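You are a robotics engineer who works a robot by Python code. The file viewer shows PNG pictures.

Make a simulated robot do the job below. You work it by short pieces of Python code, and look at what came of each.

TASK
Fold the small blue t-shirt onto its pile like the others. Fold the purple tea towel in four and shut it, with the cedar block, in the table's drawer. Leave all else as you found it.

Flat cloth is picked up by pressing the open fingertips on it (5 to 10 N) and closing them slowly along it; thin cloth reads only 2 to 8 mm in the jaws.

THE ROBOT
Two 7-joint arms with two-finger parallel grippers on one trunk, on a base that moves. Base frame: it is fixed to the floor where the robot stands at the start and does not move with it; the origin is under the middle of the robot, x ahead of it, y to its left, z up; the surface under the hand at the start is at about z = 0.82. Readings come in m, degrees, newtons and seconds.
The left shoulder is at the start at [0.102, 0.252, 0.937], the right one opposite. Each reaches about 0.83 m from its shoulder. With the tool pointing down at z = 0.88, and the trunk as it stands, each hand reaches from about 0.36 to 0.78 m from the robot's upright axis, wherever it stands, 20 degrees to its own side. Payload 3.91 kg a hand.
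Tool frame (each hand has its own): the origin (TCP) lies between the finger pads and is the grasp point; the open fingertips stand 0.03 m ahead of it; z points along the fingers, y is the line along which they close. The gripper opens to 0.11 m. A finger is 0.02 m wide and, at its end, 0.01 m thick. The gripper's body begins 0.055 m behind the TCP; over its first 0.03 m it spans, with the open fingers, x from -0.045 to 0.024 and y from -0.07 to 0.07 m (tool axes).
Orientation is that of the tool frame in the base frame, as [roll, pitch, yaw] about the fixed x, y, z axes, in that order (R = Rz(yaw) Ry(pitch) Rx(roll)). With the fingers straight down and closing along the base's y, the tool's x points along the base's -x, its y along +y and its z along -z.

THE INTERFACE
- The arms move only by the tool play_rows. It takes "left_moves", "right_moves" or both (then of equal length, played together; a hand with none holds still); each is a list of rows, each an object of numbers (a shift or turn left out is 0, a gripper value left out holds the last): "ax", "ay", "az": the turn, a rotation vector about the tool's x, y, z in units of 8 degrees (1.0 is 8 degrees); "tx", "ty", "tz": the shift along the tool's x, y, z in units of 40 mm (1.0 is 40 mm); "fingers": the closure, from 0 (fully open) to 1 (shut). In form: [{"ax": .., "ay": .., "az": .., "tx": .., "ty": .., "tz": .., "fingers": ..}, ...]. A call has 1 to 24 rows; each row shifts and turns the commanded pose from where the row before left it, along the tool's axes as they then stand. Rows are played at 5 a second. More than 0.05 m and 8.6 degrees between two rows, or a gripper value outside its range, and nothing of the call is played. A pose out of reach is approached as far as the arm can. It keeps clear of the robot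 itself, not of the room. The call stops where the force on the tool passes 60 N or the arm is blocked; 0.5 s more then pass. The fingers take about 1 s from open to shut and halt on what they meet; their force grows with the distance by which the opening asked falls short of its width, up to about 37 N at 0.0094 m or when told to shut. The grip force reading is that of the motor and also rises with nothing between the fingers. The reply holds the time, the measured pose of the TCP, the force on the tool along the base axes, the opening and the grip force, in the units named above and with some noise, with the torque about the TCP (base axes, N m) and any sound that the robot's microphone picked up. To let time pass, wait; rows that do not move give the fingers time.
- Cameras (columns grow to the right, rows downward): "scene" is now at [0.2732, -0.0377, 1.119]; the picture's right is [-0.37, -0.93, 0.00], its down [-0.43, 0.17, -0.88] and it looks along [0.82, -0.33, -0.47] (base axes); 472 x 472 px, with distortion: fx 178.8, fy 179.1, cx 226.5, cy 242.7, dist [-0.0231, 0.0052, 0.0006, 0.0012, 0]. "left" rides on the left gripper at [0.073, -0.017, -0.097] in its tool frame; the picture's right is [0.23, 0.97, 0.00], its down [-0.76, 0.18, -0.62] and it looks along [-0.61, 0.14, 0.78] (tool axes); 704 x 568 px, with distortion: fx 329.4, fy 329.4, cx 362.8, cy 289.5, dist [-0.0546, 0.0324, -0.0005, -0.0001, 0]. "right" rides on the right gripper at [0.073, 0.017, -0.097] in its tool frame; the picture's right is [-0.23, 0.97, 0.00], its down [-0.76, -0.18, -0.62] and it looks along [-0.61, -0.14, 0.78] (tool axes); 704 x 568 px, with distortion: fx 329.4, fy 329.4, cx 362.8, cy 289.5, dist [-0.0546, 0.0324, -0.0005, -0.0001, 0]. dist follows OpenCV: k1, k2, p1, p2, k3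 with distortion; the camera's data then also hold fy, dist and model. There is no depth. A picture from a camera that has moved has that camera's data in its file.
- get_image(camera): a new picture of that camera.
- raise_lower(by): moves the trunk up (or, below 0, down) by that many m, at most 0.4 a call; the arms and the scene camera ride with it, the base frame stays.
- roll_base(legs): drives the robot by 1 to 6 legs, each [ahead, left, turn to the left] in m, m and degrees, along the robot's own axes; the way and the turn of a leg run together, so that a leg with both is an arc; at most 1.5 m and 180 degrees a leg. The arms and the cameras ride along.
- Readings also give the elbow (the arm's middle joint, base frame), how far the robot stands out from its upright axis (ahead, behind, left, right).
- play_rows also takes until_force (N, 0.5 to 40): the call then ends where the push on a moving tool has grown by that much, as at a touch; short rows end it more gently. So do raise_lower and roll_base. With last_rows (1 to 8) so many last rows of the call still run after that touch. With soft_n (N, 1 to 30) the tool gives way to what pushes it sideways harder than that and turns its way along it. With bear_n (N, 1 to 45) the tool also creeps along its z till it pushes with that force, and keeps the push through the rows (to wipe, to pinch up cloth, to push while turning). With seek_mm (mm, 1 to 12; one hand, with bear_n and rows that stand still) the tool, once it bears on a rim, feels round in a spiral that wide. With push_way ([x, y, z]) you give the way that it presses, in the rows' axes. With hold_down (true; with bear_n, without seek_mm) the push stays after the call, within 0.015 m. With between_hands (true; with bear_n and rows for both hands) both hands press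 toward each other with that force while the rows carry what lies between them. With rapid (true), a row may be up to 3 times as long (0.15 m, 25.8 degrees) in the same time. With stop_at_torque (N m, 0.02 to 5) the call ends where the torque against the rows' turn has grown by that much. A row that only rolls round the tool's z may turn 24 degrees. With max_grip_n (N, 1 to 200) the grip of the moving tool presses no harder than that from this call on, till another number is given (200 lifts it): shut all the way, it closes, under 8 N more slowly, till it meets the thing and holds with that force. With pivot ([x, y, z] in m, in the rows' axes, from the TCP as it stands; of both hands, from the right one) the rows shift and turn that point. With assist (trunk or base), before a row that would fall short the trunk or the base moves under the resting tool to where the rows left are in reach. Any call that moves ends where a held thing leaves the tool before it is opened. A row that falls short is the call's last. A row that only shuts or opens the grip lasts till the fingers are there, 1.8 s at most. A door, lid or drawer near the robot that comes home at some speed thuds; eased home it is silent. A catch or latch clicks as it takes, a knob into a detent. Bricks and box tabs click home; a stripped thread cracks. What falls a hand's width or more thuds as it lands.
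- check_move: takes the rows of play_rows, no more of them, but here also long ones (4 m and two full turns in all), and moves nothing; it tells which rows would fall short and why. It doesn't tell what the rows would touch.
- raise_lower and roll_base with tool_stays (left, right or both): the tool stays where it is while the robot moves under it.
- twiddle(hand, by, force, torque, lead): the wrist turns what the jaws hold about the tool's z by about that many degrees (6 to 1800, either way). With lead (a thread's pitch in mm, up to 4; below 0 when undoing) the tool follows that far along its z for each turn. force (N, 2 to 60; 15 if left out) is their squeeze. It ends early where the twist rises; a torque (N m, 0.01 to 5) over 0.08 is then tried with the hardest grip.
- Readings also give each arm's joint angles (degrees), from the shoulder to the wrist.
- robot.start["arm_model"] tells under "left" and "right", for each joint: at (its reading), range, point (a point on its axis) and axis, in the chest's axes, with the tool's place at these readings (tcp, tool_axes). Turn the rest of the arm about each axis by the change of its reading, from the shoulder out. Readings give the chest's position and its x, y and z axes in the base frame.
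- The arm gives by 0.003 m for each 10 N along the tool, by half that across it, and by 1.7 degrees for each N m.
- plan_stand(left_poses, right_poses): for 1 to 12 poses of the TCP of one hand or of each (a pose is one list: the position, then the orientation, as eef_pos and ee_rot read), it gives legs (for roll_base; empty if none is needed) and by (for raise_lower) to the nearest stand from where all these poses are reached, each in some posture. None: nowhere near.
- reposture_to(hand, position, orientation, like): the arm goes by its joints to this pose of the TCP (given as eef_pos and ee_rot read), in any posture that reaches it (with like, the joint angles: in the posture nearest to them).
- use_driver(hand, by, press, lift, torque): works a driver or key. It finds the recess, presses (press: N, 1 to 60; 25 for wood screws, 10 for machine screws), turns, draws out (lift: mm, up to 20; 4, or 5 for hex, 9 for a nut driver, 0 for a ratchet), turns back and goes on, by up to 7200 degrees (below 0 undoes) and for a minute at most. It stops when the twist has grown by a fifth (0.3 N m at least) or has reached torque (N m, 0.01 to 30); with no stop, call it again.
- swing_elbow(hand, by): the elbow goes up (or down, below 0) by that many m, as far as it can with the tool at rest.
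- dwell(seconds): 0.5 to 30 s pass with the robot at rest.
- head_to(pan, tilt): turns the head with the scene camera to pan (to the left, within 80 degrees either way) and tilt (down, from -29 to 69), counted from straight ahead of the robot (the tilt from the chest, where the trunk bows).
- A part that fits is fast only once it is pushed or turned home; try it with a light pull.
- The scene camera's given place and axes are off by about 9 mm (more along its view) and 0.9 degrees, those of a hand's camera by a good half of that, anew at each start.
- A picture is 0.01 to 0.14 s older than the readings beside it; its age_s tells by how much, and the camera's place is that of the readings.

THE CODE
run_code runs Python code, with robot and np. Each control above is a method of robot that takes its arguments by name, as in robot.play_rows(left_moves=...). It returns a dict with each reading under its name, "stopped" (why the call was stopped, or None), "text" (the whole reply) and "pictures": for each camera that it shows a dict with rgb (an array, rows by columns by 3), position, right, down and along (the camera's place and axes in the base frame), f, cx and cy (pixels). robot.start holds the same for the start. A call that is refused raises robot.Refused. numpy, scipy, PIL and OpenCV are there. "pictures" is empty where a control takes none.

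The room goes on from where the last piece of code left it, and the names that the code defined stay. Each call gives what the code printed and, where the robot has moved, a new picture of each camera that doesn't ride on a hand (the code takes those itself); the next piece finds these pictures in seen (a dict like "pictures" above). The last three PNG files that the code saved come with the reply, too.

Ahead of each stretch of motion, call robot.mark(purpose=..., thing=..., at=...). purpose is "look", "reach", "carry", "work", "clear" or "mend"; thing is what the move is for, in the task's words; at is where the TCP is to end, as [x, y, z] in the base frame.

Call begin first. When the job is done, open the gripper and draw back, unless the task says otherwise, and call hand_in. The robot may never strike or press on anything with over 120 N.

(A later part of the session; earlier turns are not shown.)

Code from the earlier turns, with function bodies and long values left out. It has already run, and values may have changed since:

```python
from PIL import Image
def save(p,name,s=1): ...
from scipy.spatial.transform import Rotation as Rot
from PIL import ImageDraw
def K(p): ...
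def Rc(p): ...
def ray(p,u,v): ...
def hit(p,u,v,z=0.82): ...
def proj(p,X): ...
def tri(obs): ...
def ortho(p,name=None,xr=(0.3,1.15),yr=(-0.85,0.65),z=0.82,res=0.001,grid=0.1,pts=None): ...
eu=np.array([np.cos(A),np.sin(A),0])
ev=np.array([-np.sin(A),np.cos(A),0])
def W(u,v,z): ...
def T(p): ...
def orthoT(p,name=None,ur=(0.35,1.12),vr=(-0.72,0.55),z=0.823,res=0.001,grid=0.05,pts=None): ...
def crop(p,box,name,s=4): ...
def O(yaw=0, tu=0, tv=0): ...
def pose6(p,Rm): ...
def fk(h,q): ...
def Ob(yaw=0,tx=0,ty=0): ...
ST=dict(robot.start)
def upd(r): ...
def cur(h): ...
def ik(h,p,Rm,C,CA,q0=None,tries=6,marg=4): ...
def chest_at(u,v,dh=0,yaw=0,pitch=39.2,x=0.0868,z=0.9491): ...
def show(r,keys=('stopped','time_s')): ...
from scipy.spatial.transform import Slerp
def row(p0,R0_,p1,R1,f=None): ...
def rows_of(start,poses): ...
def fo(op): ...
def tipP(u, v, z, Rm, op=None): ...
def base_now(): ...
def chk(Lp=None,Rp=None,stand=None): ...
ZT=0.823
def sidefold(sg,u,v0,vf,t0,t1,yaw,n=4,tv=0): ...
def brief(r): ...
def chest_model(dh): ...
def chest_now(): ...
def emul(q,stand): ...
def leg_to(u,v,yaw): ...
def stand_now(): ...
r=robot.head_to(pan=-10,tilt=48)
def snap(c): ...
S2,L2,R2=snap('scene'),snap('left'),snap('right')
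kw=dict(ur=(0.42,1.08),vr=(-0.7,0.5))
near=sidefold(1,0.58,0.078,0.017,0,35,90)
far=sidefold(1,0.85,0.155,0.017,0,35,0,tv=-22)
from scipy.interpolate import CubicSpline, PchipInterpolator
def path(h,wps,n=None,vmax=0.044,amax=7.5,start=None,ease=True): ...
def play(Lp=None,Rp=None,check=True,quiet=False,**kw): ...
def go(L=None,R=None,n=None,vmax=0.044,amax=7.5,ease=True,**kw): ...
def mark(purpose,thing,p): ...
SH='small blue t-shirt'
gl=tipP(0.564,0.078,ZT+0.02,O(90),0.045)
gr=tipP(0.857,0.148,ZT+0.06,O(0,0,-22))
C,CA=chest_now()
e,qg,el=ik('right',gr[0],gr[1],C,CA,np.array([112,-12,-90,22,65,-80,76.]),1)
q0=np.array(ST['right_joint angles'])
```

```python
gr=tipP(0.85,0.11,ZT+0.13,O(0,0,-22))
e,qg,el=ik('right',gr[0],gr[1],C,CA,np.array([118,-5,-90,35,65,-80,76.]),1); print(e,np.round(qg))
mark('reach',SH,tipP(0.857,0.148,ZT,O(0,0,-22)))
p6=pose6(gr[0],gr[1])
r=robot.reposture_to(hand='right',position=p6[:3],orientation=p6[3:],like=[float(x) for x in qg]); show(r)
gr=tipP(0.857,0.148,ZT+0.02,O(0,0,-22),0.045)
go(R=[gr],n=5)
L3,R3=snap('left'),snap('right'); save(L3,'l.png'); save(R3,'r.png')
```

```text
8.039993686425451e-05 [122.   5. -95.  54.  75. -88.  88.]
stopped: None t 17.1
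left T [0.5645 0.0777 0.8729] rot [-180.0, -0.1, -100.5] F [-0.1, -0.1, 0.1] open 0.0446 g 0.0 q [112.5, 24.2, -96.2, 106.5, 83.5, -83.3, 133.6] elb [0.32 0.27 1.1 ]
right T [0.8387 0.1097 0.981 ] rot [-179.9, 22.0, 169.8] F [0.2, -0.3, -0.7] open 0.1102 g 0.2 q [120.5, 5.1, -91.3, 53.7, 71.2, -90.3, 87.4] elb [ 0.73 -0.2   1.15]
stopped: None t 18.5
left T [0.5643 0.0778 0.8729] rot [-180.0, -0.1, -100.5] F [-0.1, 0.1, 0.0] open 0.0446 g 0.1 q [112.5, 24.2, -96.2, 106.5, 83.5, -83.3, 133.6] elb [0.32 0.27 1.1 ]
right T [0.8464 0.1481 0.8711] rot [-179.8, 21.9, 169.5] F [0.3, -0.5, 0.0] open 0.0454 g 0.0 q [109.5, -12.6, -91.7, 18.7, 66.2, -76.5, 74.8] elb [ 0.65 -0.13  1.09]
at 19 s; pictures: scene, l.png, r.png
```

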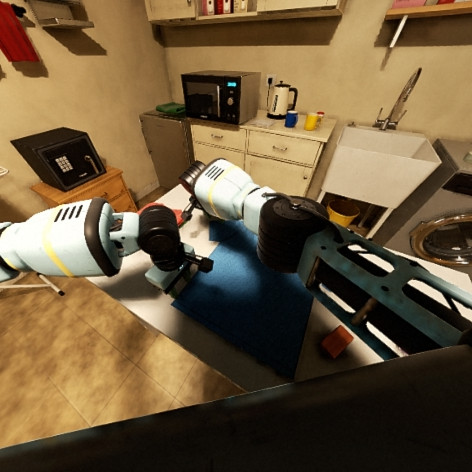

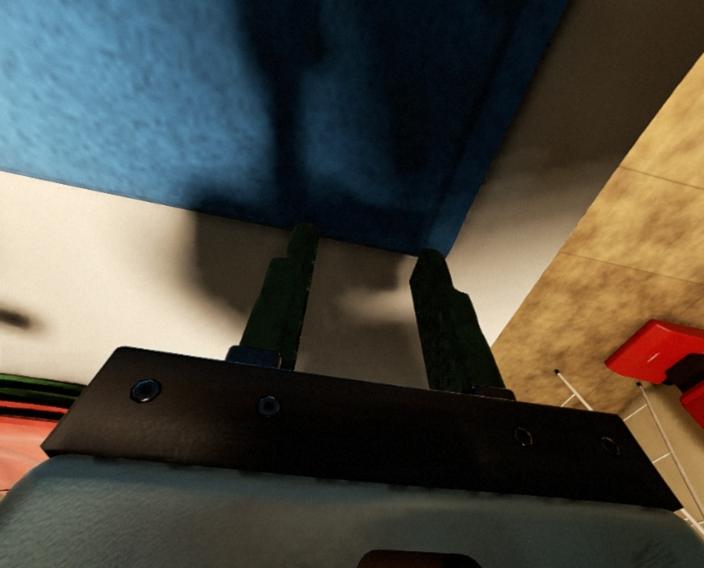

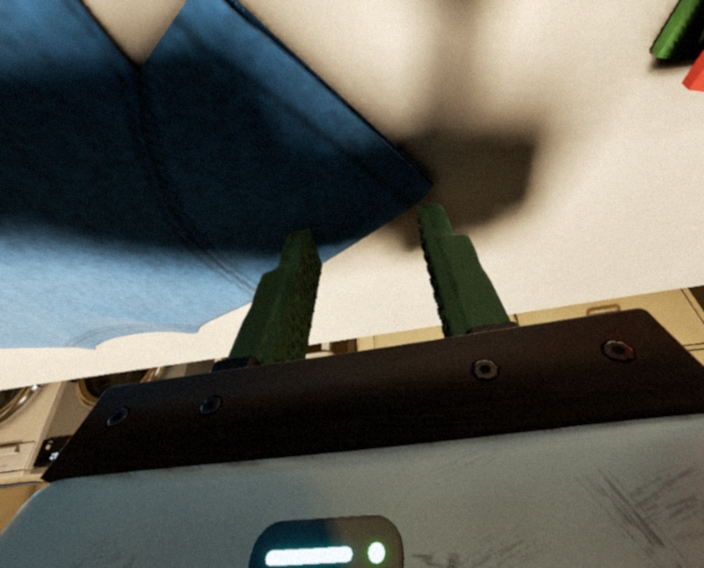

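```python
def bright(p,g=0.6):
    q=dict(p); q['rgb']=(255*(np.asarray(p['rgb'])/255.)**g).astype(np.uint8); return q
def overlay(h,p,name,z=ZT,g=0.55):
    I=Image.fromarray(bright(p,g)['rgb']).resize((1056,852),Image.LANCZOS); D=ImageDraw.Draw(I)
    pos,Rm=cur(h); op=ST[h+'_opening']
    for s in(1,-1):
        q=np.array([pos+Rm@np.array([x,s*(op/2+y),0.03]) for x,y in((-.01,0),(.01,0),(.01,.01),(-.01,.01),(-.01,0))])
        D.line([tuple(a) for a in proj(p,q)*1.5],fill=(255,255,0),width=1)
        q[:,2]=z; D.line([tuple(a) for a in proj(p,q)*1.5],fill=(255,0,0),width=2)
    I.save(name)
overlay('left',L3,'l.png');overlay('right',R3,'r.png')
print(T(hit(R3,434,186,ZT)),T(hit(L3,447,258,ZT)))
```

```text
[0.85213302 0.18351936 0.823     ] [0.51578947 0.08877471 0.823     ]
at 19 s; pictures: l.png, r.png
```

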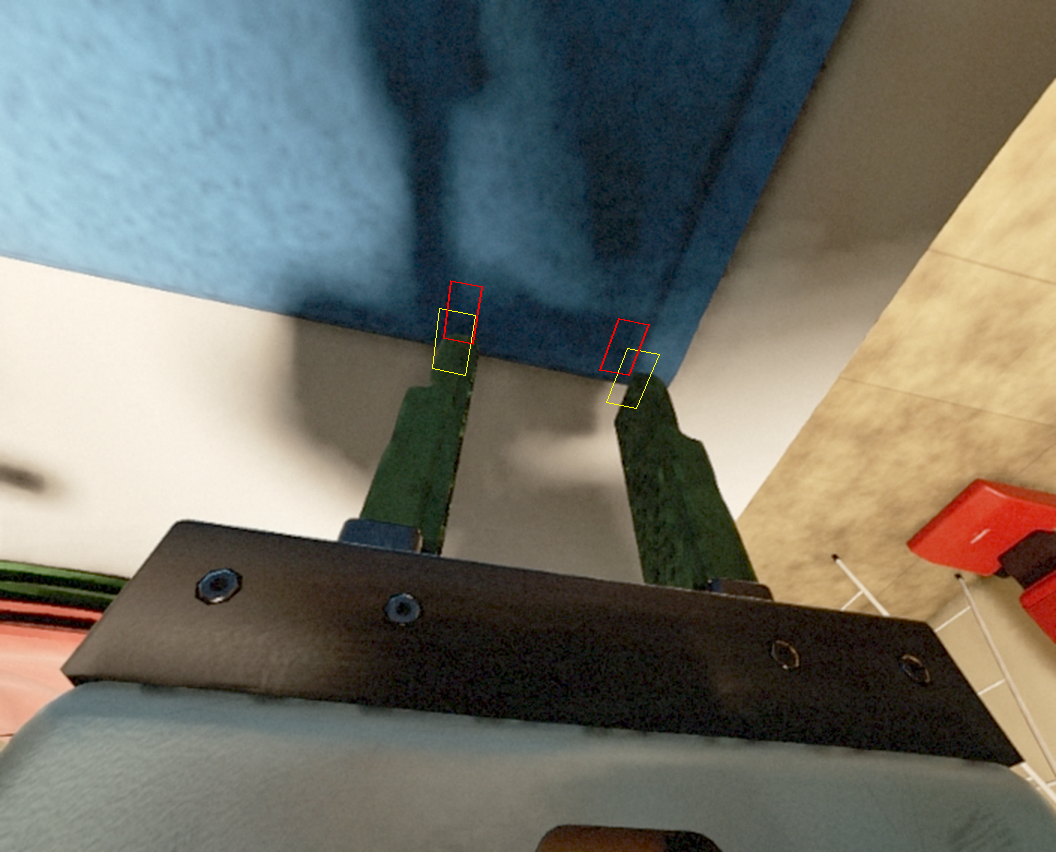

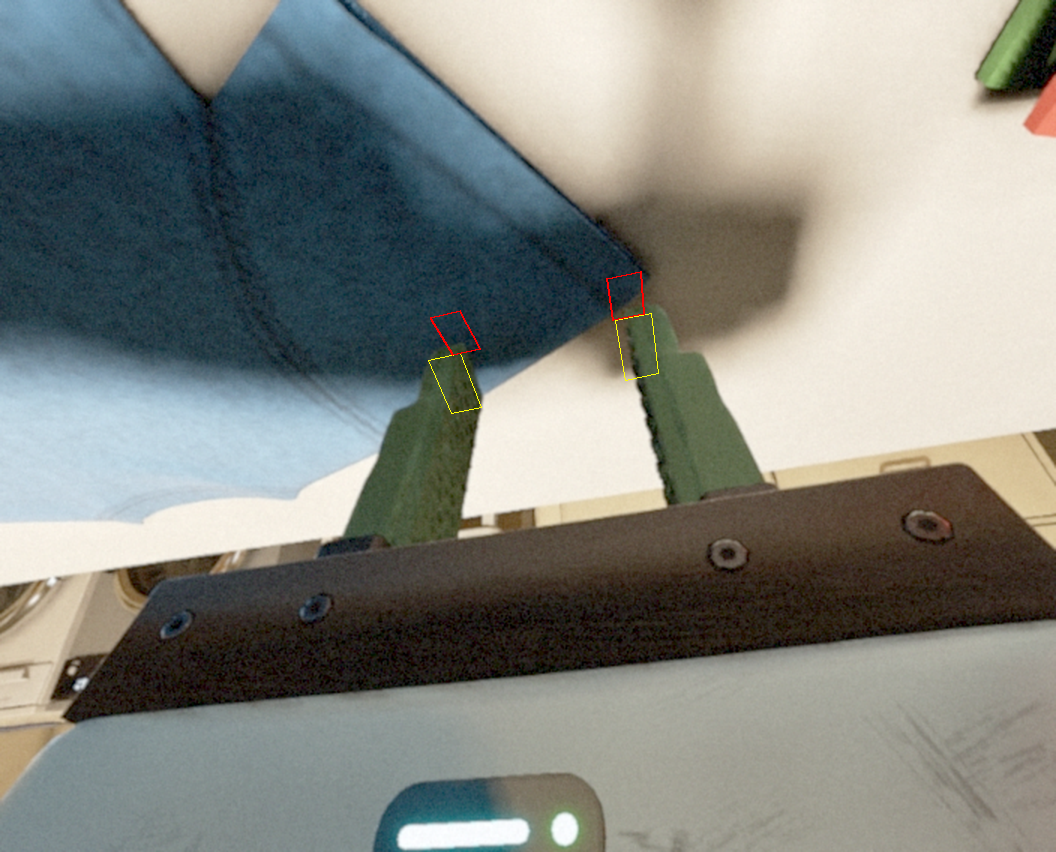

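```python
gl=tipP(0.562,0.074,ZT+0.005,O(90)); gr=tipP(0.855,0.143,ZT+0.008,O(0,0,-22))
mark('reach',SH,gl)
go(L=[gl],R=[gr],n=2)
r=robot.play_rows(left_moves=[{}]*5,right_moves=[{}]*5,bear_n=7); show(r); print(r['text'])
```

```text
stopped: None t 19.5
left T [0.5619 0.074  0.8577] rot [-180.0, -0.1, -100.5] F [0.1, 0.1, -0.1] open 0.0446 g 0.0 q [110.9, 23.9, -97.1, 106.6, 81.7, -82.4, 134.3] elb [0.32 0.27 1.09]
right T [0.8431 0.143  0.8584] rot [179.5, 22.2, 169.3] F [-0.1, -0.4, -0.6] open 0.0454 g 0.1 q [108.4, -7.7, -92.3, 29.0, 64.7, -76.9, 80.6] elb [ 0.67 -0.15  1.08]
stopped: None t 20.6
left T [0.5619 0.074  0.8505] rot [-179.8, -0.1, -100.5] F [0.6, 1.1, 7.8] open 0.0446 g 0.2 q [110.1, 23.8, -97.5, 106.0, 80.8, -81.8, 134.1] elb [0.32 0.27 1.09]
right T [0.8472 0.143  0.85  ] rot [179.5, 22.2, 169.2] F [-1.3, -1.0, 6.9] open 0.0454 g 0.4 q [107.4, -10.1, -92.0, 23.0, 64.5, -74.8, 77.6] elb [ 0.66 -0.14  1.07]
left_mean force [0.0, 0.34, 2.06]
right_mean force [-0.21, -0.45, 1.34]
time_s: 20.6
left_eef_pos: [0.566, -0.0286, 0.8505]
left_ee_rot: [-179.8, -0.1, -100.5]
left_ft_force: [0.6, 1.1, 7.8]
left_mean force: [0.0, 0.34, 2.06]
left_ft_torque: [-0.04, 0.07, -0.01]
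left_opening: 0.0446
left_gripper_force: 0.2
left_joint angles: [110.1, 23.8, -97.5, 106.0, 80.8, -81.8, 134.1]
left_elbow: [0.367, 0.2021, 1.0881]
right_eef_pos: [0.8591, -0.0123, 0.85]
right_ee_rot: [179.5, 22.2, 169.2]
right_ft_force: [-1.3, -1.0, 6.9]
right_mean force: [-0.21, -0.45, 1.34]
right_ft_torque: [-0.01, 0.02, 0.01]
right_opening: 0.0454
right_gripper_force: 0.4
right_joint angles: [107.4, -10.1, -92.0, 23.0, 64.5, -74.8, 77.6]
right_elbow: [0.622, -0.255, 1.0749]
left joints allow a turn about the tool's z of: [300.0, -40.0]
right joints allow a turn about the tool's z of: [90.0, -250.0]
trunk travel left (down, up): [-0.395, 0.119]
robot x, y, heading: [0.2066, -0.2919, 28.8]
stands out: [0.74, 0.29, 0.42, 0.32]
chest position: [0.2475, -0.2725, 1.1405]
chest axes: [[0.7797, 0.4282, -0.4569], [-0.4815, 0.8765, -0.0003], [0.4003, 0.2202, 0.8895]]
head pan, tilt: [-10.0, 48.0]
at 21 s; pictures: scene
```

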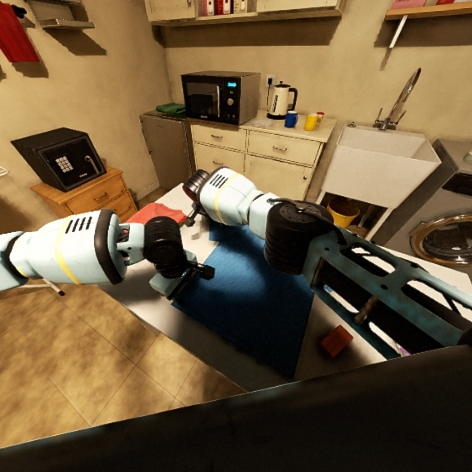

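```python
def pinch_rows(h,shift,n=7,tail=2,op0=None):
    p,Rm=cur(h); op0=ST[h+'_opening'] if op0 is None else op0; t=Rm.T@np.array(shift,float)/0.04/n
    rows=[]
    for i in range(n):
        op=op0*(1-(i+1)/n)
        rows.append(dict(tx=float(t[0]),ty=float(t[1]),tz=float(t[2]),fingers=float(np.clip(fo(op),0,1))))
    return rows+[dict(fingers=1.0)]*tail
mark('work',SH,tipP(0.58,-0.035,ZT+0.012,O(90,35)))
r=robot.play_rows(left_moves=pinch_rows('left',eu*0.019),right_moves=pinch_rows('right',-ev*0.019),bear_n=7); show(r)
L4,R4=snap('left'),snap('right'); save(bright(L4),'l.png',1.3); save(bright(R4),'r.png',1.3)
```

```text
stopped: None t 22.6
left T [0.5797 0.0741 0.8506] rot [-179.8, 0.1, -100.4] F [-1.5, 0.2, 6.9] open 0.0032 g 29.0 q [110.0, 21.4, -96.9, 102.0, 81.2, -82.0, 132.4] elb [0.34 0.26 1.09]
right T [0.8476 0.1256 0.8504] rot [179.4, 22.2, 169.5] F [-0.3, 1.8, 7.4] open 0.0029 g 36.5 q [107.7, -1.5, -92.3, 39.1, 63.2, -77.7, 84.4] elb [ 0.7  -0.17  1.08]
left_mean force [-1.83, 0.26, 6.72]
right_mean force [-0.11, 1.75, 7.08]
at 23 s; pictures: scene, l.png, r.png
```

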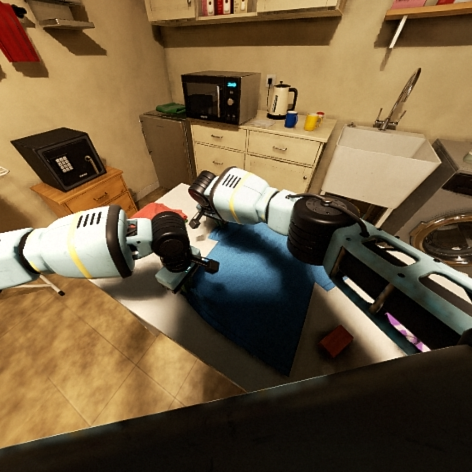

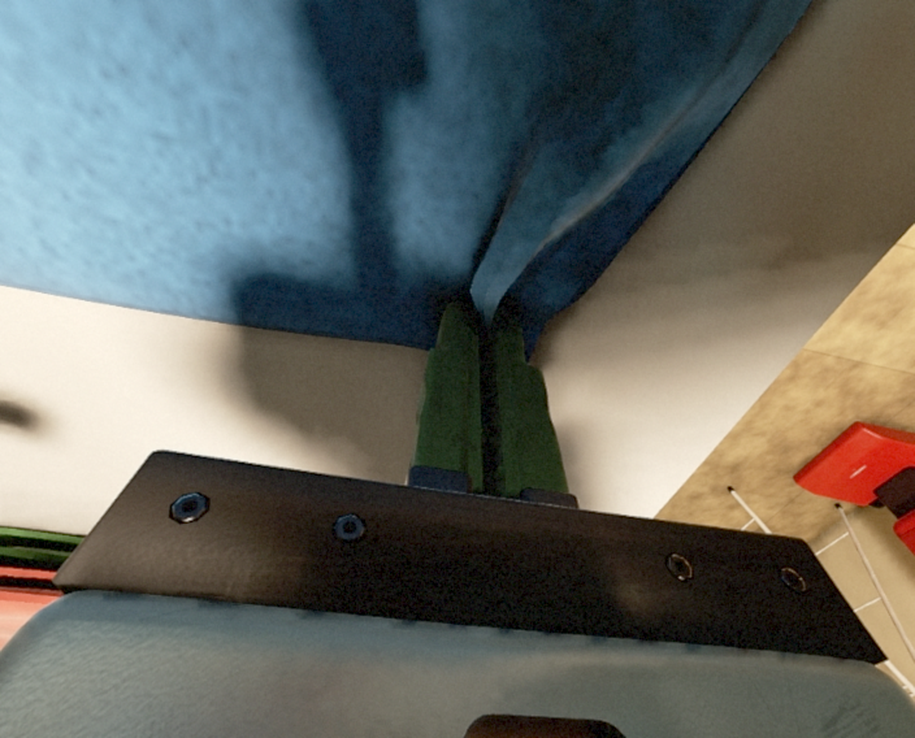

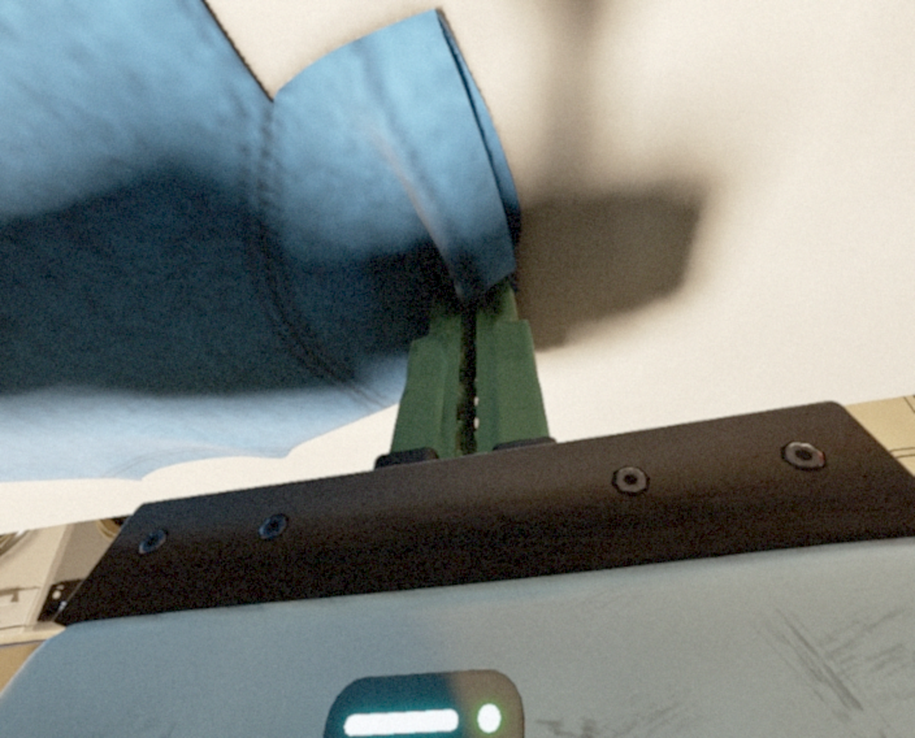

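```python
ZT=0.822
def tip(h):
    p,Rm=cur(h); return T(p+Rm[:,2]*0.03)
def arc(h,uv1,z1,hgt,Of,n=12,z0=None):
    t=tip(h); out=[]; z0=t[2] if z0 is None else z0
    for s in np.arange(1,n+1)/n:
        w=(1-np.cos(np.pi*s))/2; uv=t[:2]+(np.array(uv1)-t[:2])*w
        out.append(tipP(uv[0],uv[1],z0+(z1-z0)*w+hgt*np.sin(np.pi*s),Of(w)))
    return out
Lp=arc('left',(0.578,-0.016),ZT+0.018,0.038,lambda w:O(90,35*w))
Rp=arc('right',(0.858,-0.076),ZT+0.016,0.08,lambda w:O(0,35*w,-22*(1-0.5*w)))
r=play(Lp,Rp)
L5,R5,S5=snap('left'),snap('right'),snap('scene'); save(bright(L5),'l.png',1.3); save(bright(R5),'r.png',1.3)
```

```text
stopped: None t 26.4
left T [ 0.5794 -0.0326  0.8612] rot [179.9, 35.1, -100.5] F [0.0, 0.5, 0.3] open 0.0032 g 28.6 q [118.9, -11.0, -111.3, 98.5, 77.0, -101.7, 161.3] elb [0.46 0.12 1.13]
right T [ 0.8541 -0.0949  0.8592] rot [145.3, 11.0, 169.5] F [0.2, 0.1, 0.1] open 0.0029 g 37.1 q [94.1, 59.7, -81.5, 107.2, 65.7, -47.4, 87.8] elb [ 0.78 -0.5   1.06]
at 27 s; pictures: scene, l.png, r.png
```

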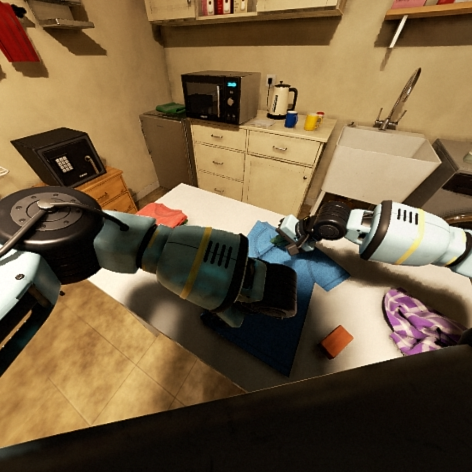

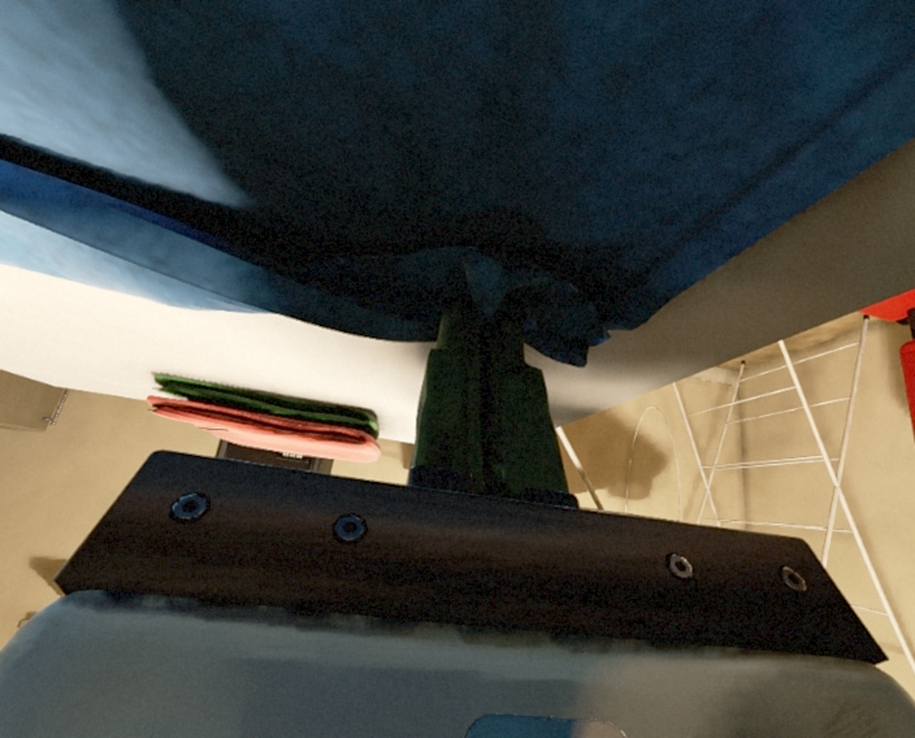

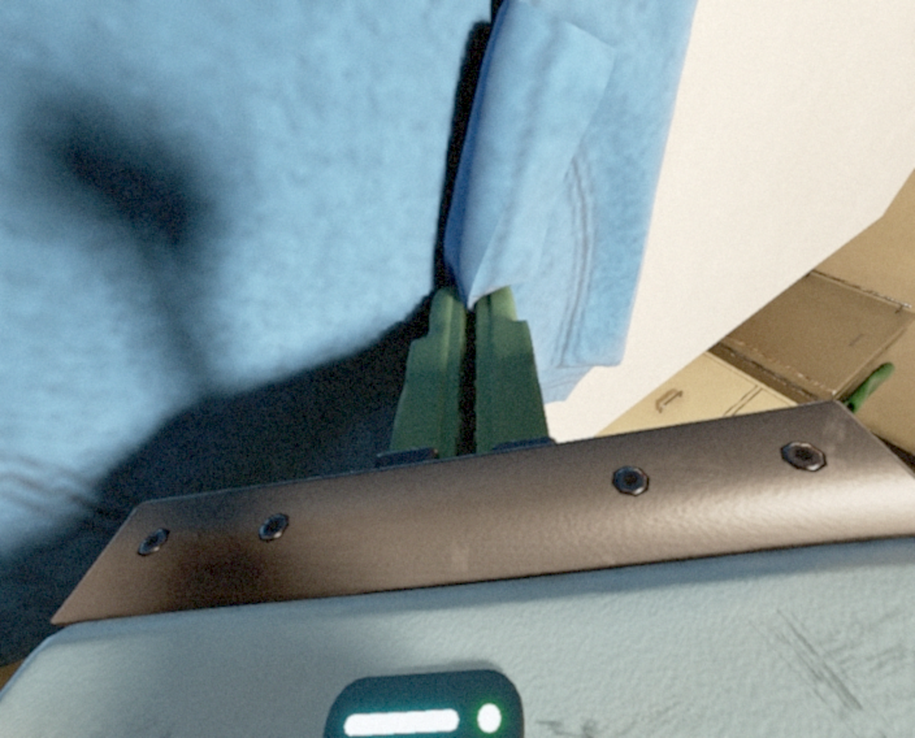

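```python
for uv in((698,0),(660,180),(622,365)): print(np.round(T(hit(R5,uv[0]/1.3,uv[1]/1.3,ZT+0.006)),3))
for uv in((0,262),(110,293),(230,310)): print(np.round(T(hit(L5,uv[0]/1.3,uv[1]/1.3,ZT+0.012)),3))
orthoT(bright(R5),'r.png',ur=(0.6,1.02),vr=(-0.3,0.2),z=ZT+0.005,res=0.0006)
orthoT(bright(L5,0.45),'l.png',ur=(0.45,0.85),vr=(-0.2,0.2),z=ZT+0.008,res=0.0006)
```

```text
[0.792 0.028 0.828]
[0.85  0.028 0.828]
[0.963 0.026 0.828]
[0.758 0.028 0.834]
[0.727 0.039 0.834]
[0.676 0.033 0.834]
at 27 s; pictures: r.png, l.png
```

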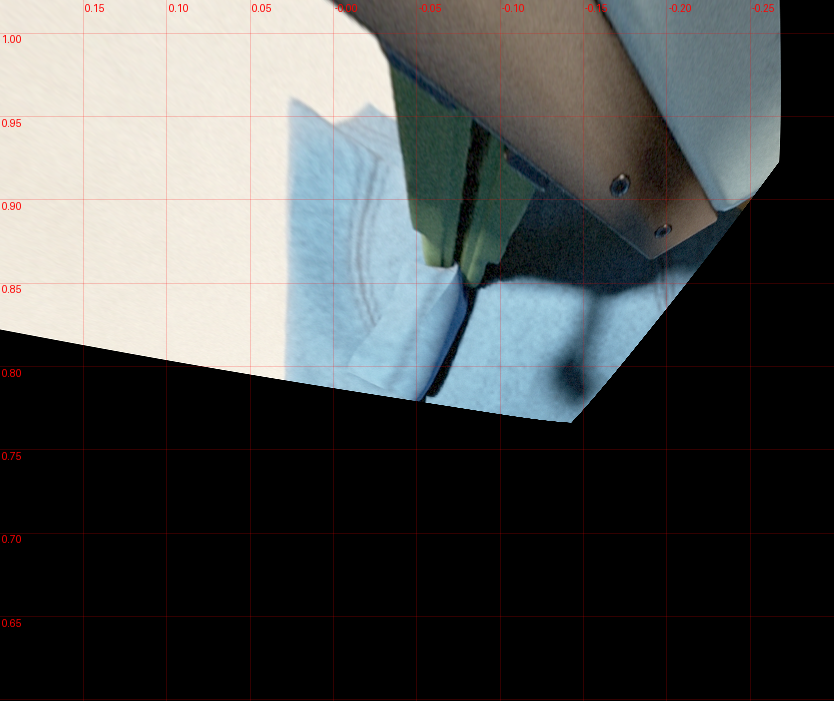

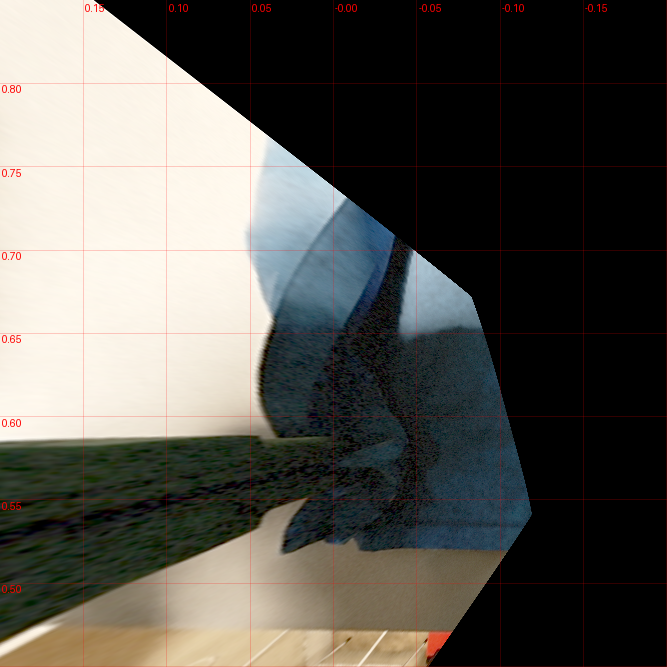

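```python
Lp=[tipP(0.578,-0.023,ZT+0.017,O(90,35)),tipP(0.578,-0.029,ZT+0.015,O(90,35))]
Rp=[tipP(0.858,-0.084,ZT+0.016,O(0,38,-11)),tipP(0.858,-0.091,ZT+0.016,O(0,40,-11))]
play(Lp,Rp,quiet=True)
mark('clear',SH,tipP(0.58,-0.05,ZT+0.12,O(90,0)))
Lp=[tipP(0.575,-0.029,ZT+0.014,O(90,35),0.016),tipP(0.568,-0.029,ZT+0.013,O(90,35),0.03),tipP(0.562,-0.031,ZT+0.013,O(90,33),0.045),tipP(0.562,-0.042,ZT+0.013,O(90,27),0.045),tipP(0.564,-0.058,ZT+0.016,O(90,20),0.045),tipP(0.568,-0.07,ZT+0.035,O(90,13),0.045),tipP(0.57,-0.072,ZT+0.07,O(88,6),0.045),tipP(0.57,-0.065,ZT+0.11,O(84,0),0.045),tipP(0.57,-0.06,ZT+0.135,O(80,0),0.045)]
Rp=[tipP(0.858,-0.091,ZT+0.018,O(0,40,-11),0.014),tipP(0.858,-0.093,ZT+0.022,O(0,40,-11),0.025),tipP(0.858,-0.10,ZT+0.026,O(0,40,-11),0.036),tipP(0.858,-0.12,ZT+0.028,O(0,38,-11),0.045),tipP(0.858,-0.145,ZT+0.034,O(0,33,-11),0.045),tipP(0.856,-0.17,ZT+0.055,O(0,26,-11),0.045),tipP(0.85,-0.19,ZT+0.09,O(0,19,-11),0.045),tipP(0.84,-0.205,ZT+0.125,O(0,12,-11),0.045),tipP(0.835,-0.21,ZT+0.15,O(0,6,-11),0.045)]
r=play(Lp,Rp)
L5,R5,S5=snap('left'),snap('right'),snap('scene'); save(bright(L5),'l.png',1.3); save(bright(R5),'r.png',1.3)
orthoT(bright(S5),'s.png',ur=(0.42,1.08),vr=(-0.45,0.3),z=ZT+0.004,res=0.0008)
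```

```text
stopped: None t 30.3
left T [ 0.5703 -0.0599  0.9872] rot [179.8, -0.3, -109.9] F [-0.2, -0.3, -0.2] open 0.0454 g 0.1 q [120.3, 6.1, -85.0, 107.6, 94.8, -94.0, 143.1] elb [0.4  0.2  1.15]
right T [ 0.8289 -0.2132  1.0002] rot [173.5, 11.0, 169.5] F [0.0, -0.2, -0.2] open 0.0446 g 0.1 q [113.6, 67.3, -75.9, 120.0, 83.1, -93.8, 90.2] elb [ 0.77 -0.54  1.13]
at 30 s; pictures: scene, l.png, r.png, s.png
```

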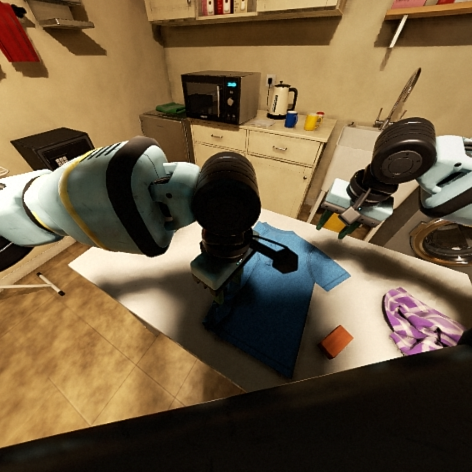

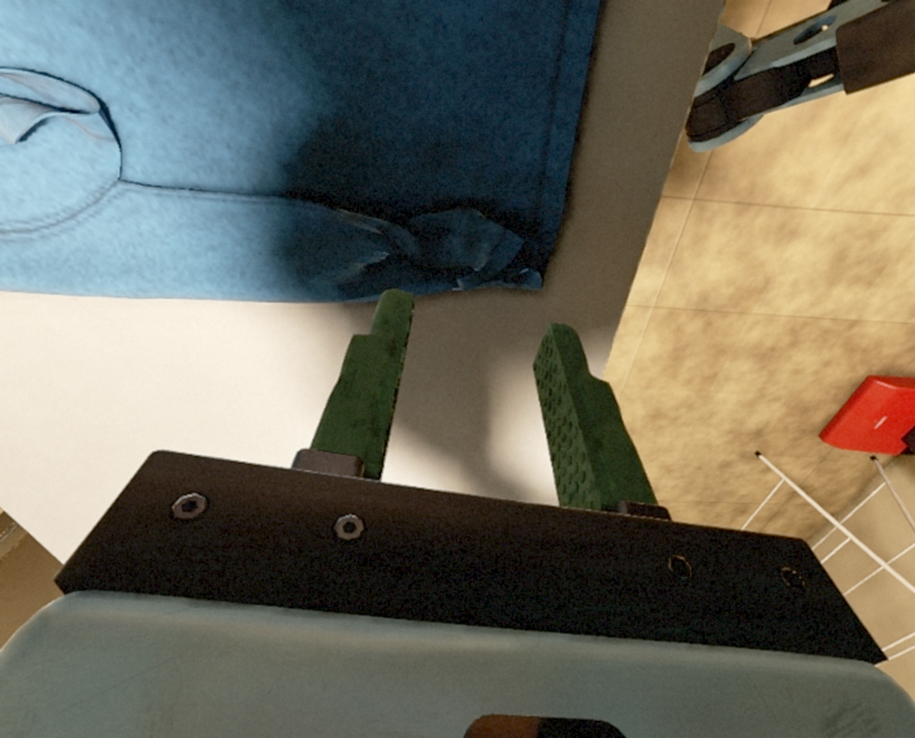

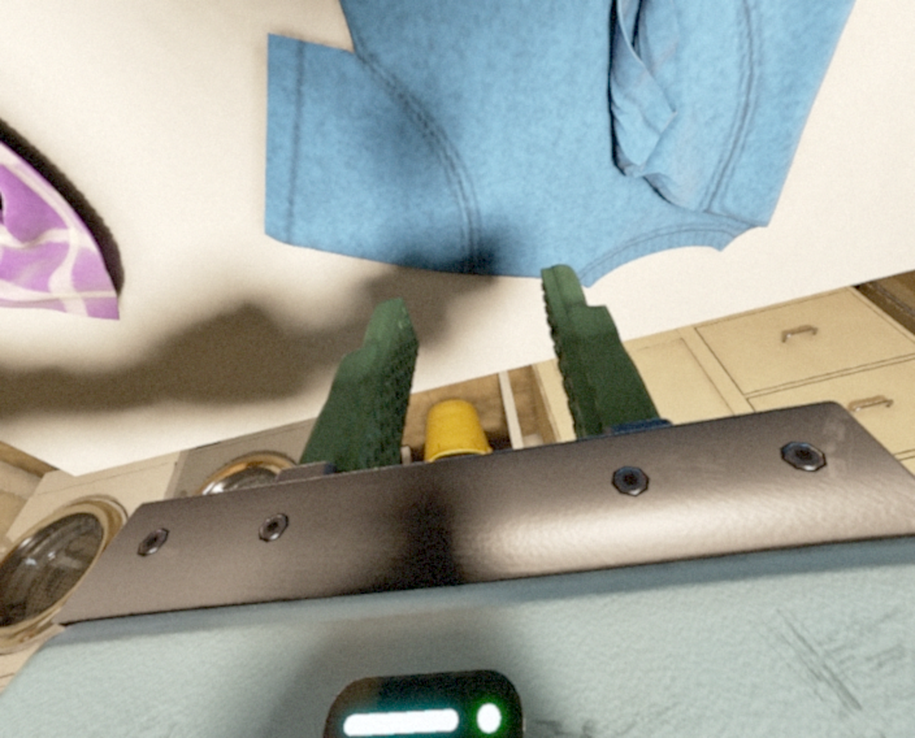

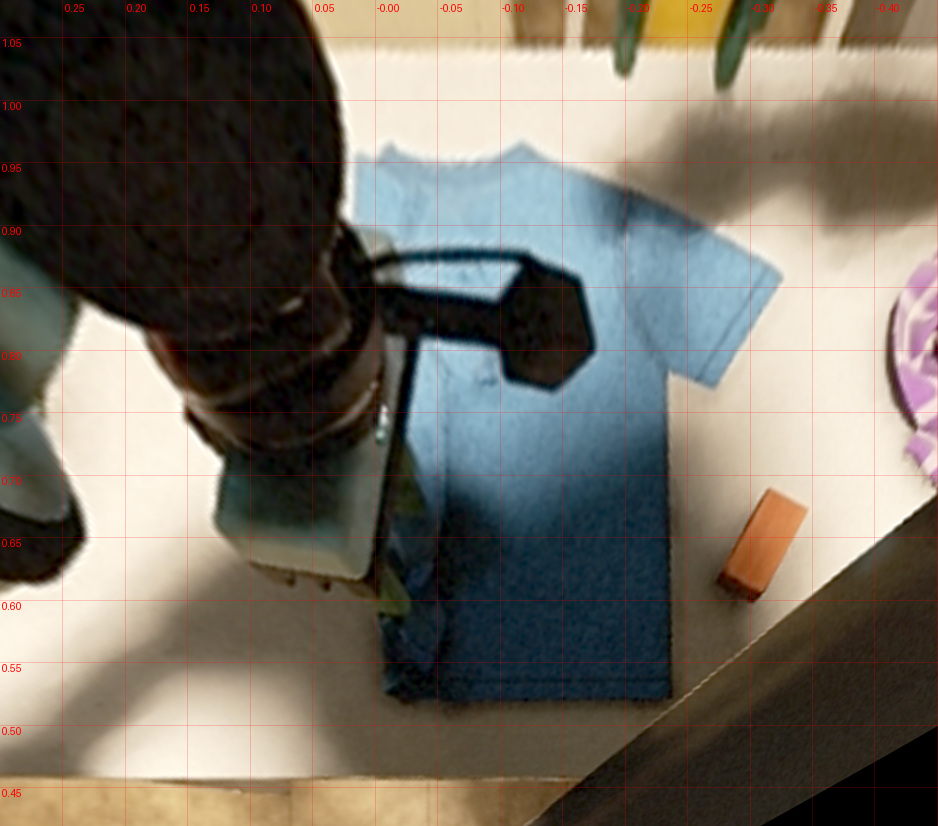

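```python
orthoT(bright(L5,0.5),'l.png',ur=(0.47,0.87),vr=(-0.2,0.1),z=ZT+0.005,res=0.0004)
orthoT(R5,'r.png',ur=(0.75,1.0),vr=(-0.36,0.1),z=ZT+0.005,res=0.0005)
crop(bright(L5,0.45),(180,110,460,260),'s.png',5)
```

```text
at 30 s; pictures: l.png, r.png, s.png
```

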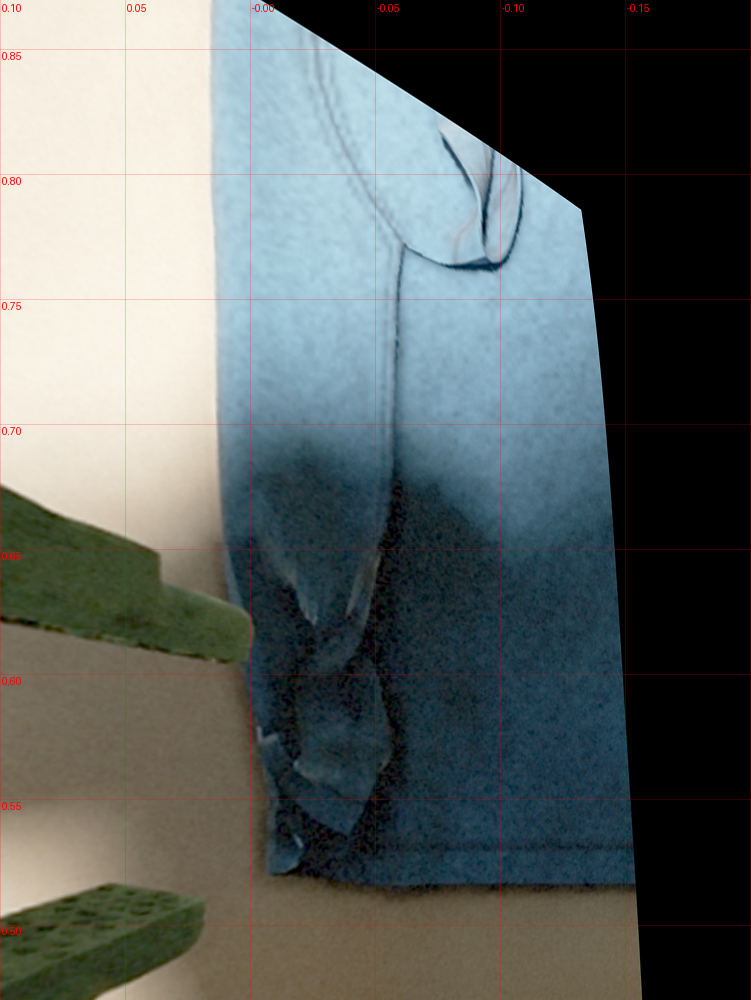

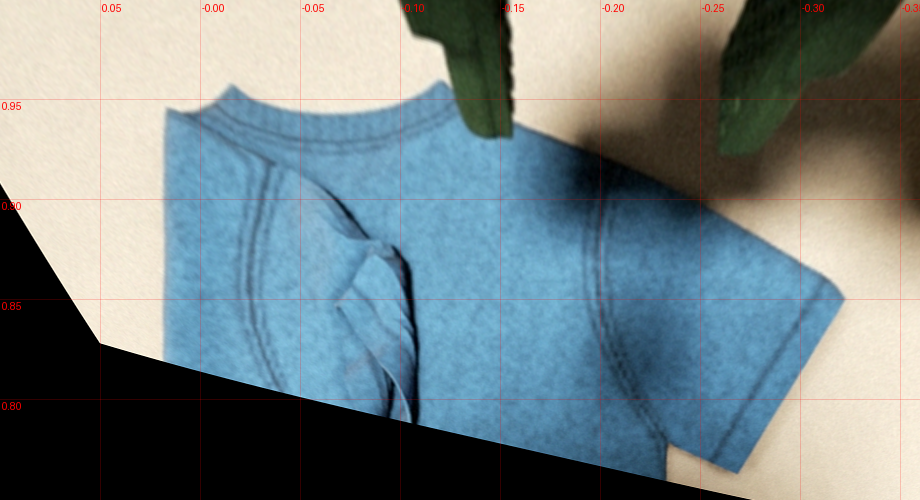

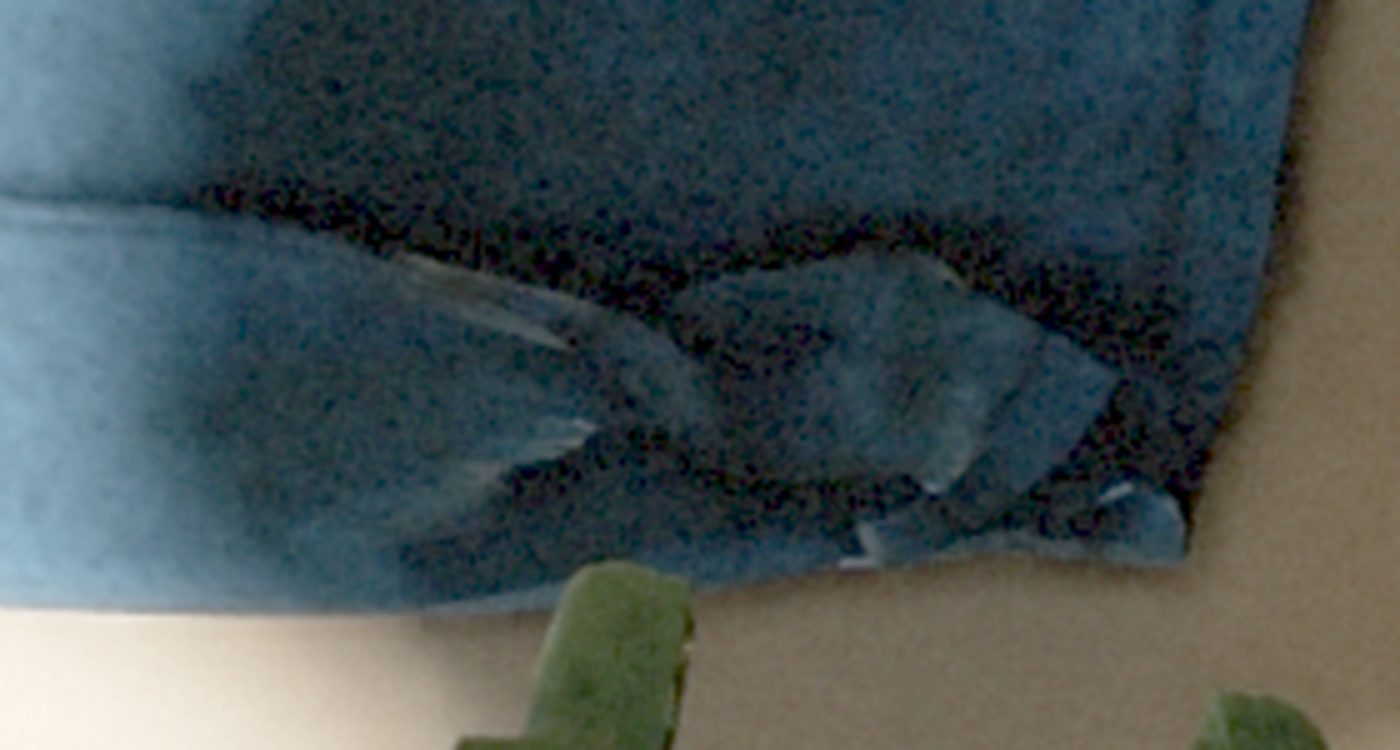

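```python
def sf2(u,v0,v1,t1,tv0,tv1,hgt,yaw=0,n=4):
    out=[tipP(u,v0,ZT+0.05,O(yaw,0,tv0))]
    for s in np.linspace(0,1,n+1):
        w=(1-np.cos(np.pi*s))/2
        out.append(tipP(u,v0+(v1-v0)*w,ZT+hgt*np.sin(np.pi*s)+0.014*w,O(yaw,t1*w,tv0+(tv1-tv0)*w)))
    return out
for st in [(0.26,0.10,-40,0.2),(0.24,0.10,-40,0.2),(0.24,0.08,-36,0.2),(0.22,0.06,-35,0.2),(0.24,0.12,-44,0.2)]:
  for t1,tv in((-42,0),(-42,12)):
    print(st,tv,brief(chk(sf2(0.852,-0.30,-0.04,-42,-22,-11,0.1),sf2(0.537,-0.215,-0.125,t1,0,tv,0.04),st)))
```

```text
(0.26, 0.1, -40, 0.2) 0 OK every row is in reach
(0.26, 0.1, -40, 0.2) 12 OK every row is in reach
(0.24, 0.1, -40, 0.2) 0 l[1,2|the arm is stretched|0.003,0.0]
(0.24, 0.1, -40, 0.2) 12 l[1,2|the arm is stretched|0.003,0.0]
(0.24, 0.08, -36, 0.2) 0 l[1,2|the arm is stretched|0.005,0.0]
(0.24, 0.08, -36, 0.2) 12 l[1,2|the arm is stretched|0.005,0.0]
(0.22, 0.06, -35, 0.2) 0 l[2|the arm is stretched|0.05,0.0]
(0.22, 0.06, -35, 0.2) 12 l[2|the arm is stretched|0.05,0.0] r[6|the arm would meet the robot's bod|0.016,3.0]
(0.24, 0.12, -44, 0.2) 0 l[1,2|the arm is stretched|0.003,0.0]
(0.24, 0.12, -44, 0.2) 12 l[1,2|the arm is stretched|0.003,0.0] r[6|the arm would meet the robot's bod|0.007,1.0]
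at 30 s; pictures: scene
```

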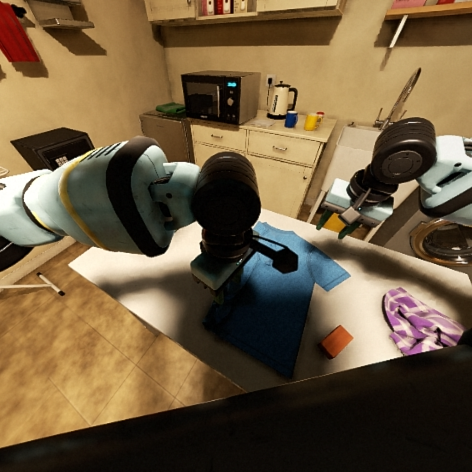

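```python
mark('reach',SH,tipP(0.537,-0.215,ZT,O()))
r=robot.roll_base(legs=[leg_to(0.265,0.10,-40)]); show(r); print(stand_now(),r['stands out'])
r=robot.head_to(pan=10,tilt=48); upd(r)
L6,R6,S6=snap('left'),snap('right'),snap('scene'); save(bright(L6),'l.png'); save(bright(R6),'r.png')
orthoT(bright(S6),'s.png',ur=(0.42,1.08),vr=(-0.7,0.3),z=ZT+0.002,res=0.0008)
```

```text
stopped: None t 34.1
left T [ 0.5144 -0.1737  0.9872] rot [179.8, -0.3, 170.9] F [-0.2, -0.1, 0.2] open 0.0454 g 0.1 q [120.3, 6.1, -85.0, 107.6, 94.8, -94.0, 143.1] elb [0.74 0.04 1.15]
right T [ 0.4125 -0.4569  1.0001] rot [173.4, 11.0, 90.4] F [-0.5, 0.0, -0.1] open 0.0446 g 0.1 q [113.6, 67.3, -75.9, 120.0, 83.0, -93.7, 90.2] elb [ 0.08 -0.46  1.13]
[  0.265   0.099 -40.   ] [0.51, 0.29, 0.32, 0.62]
at 35 s; pictures: scene, l.png, r.png, s.png
```

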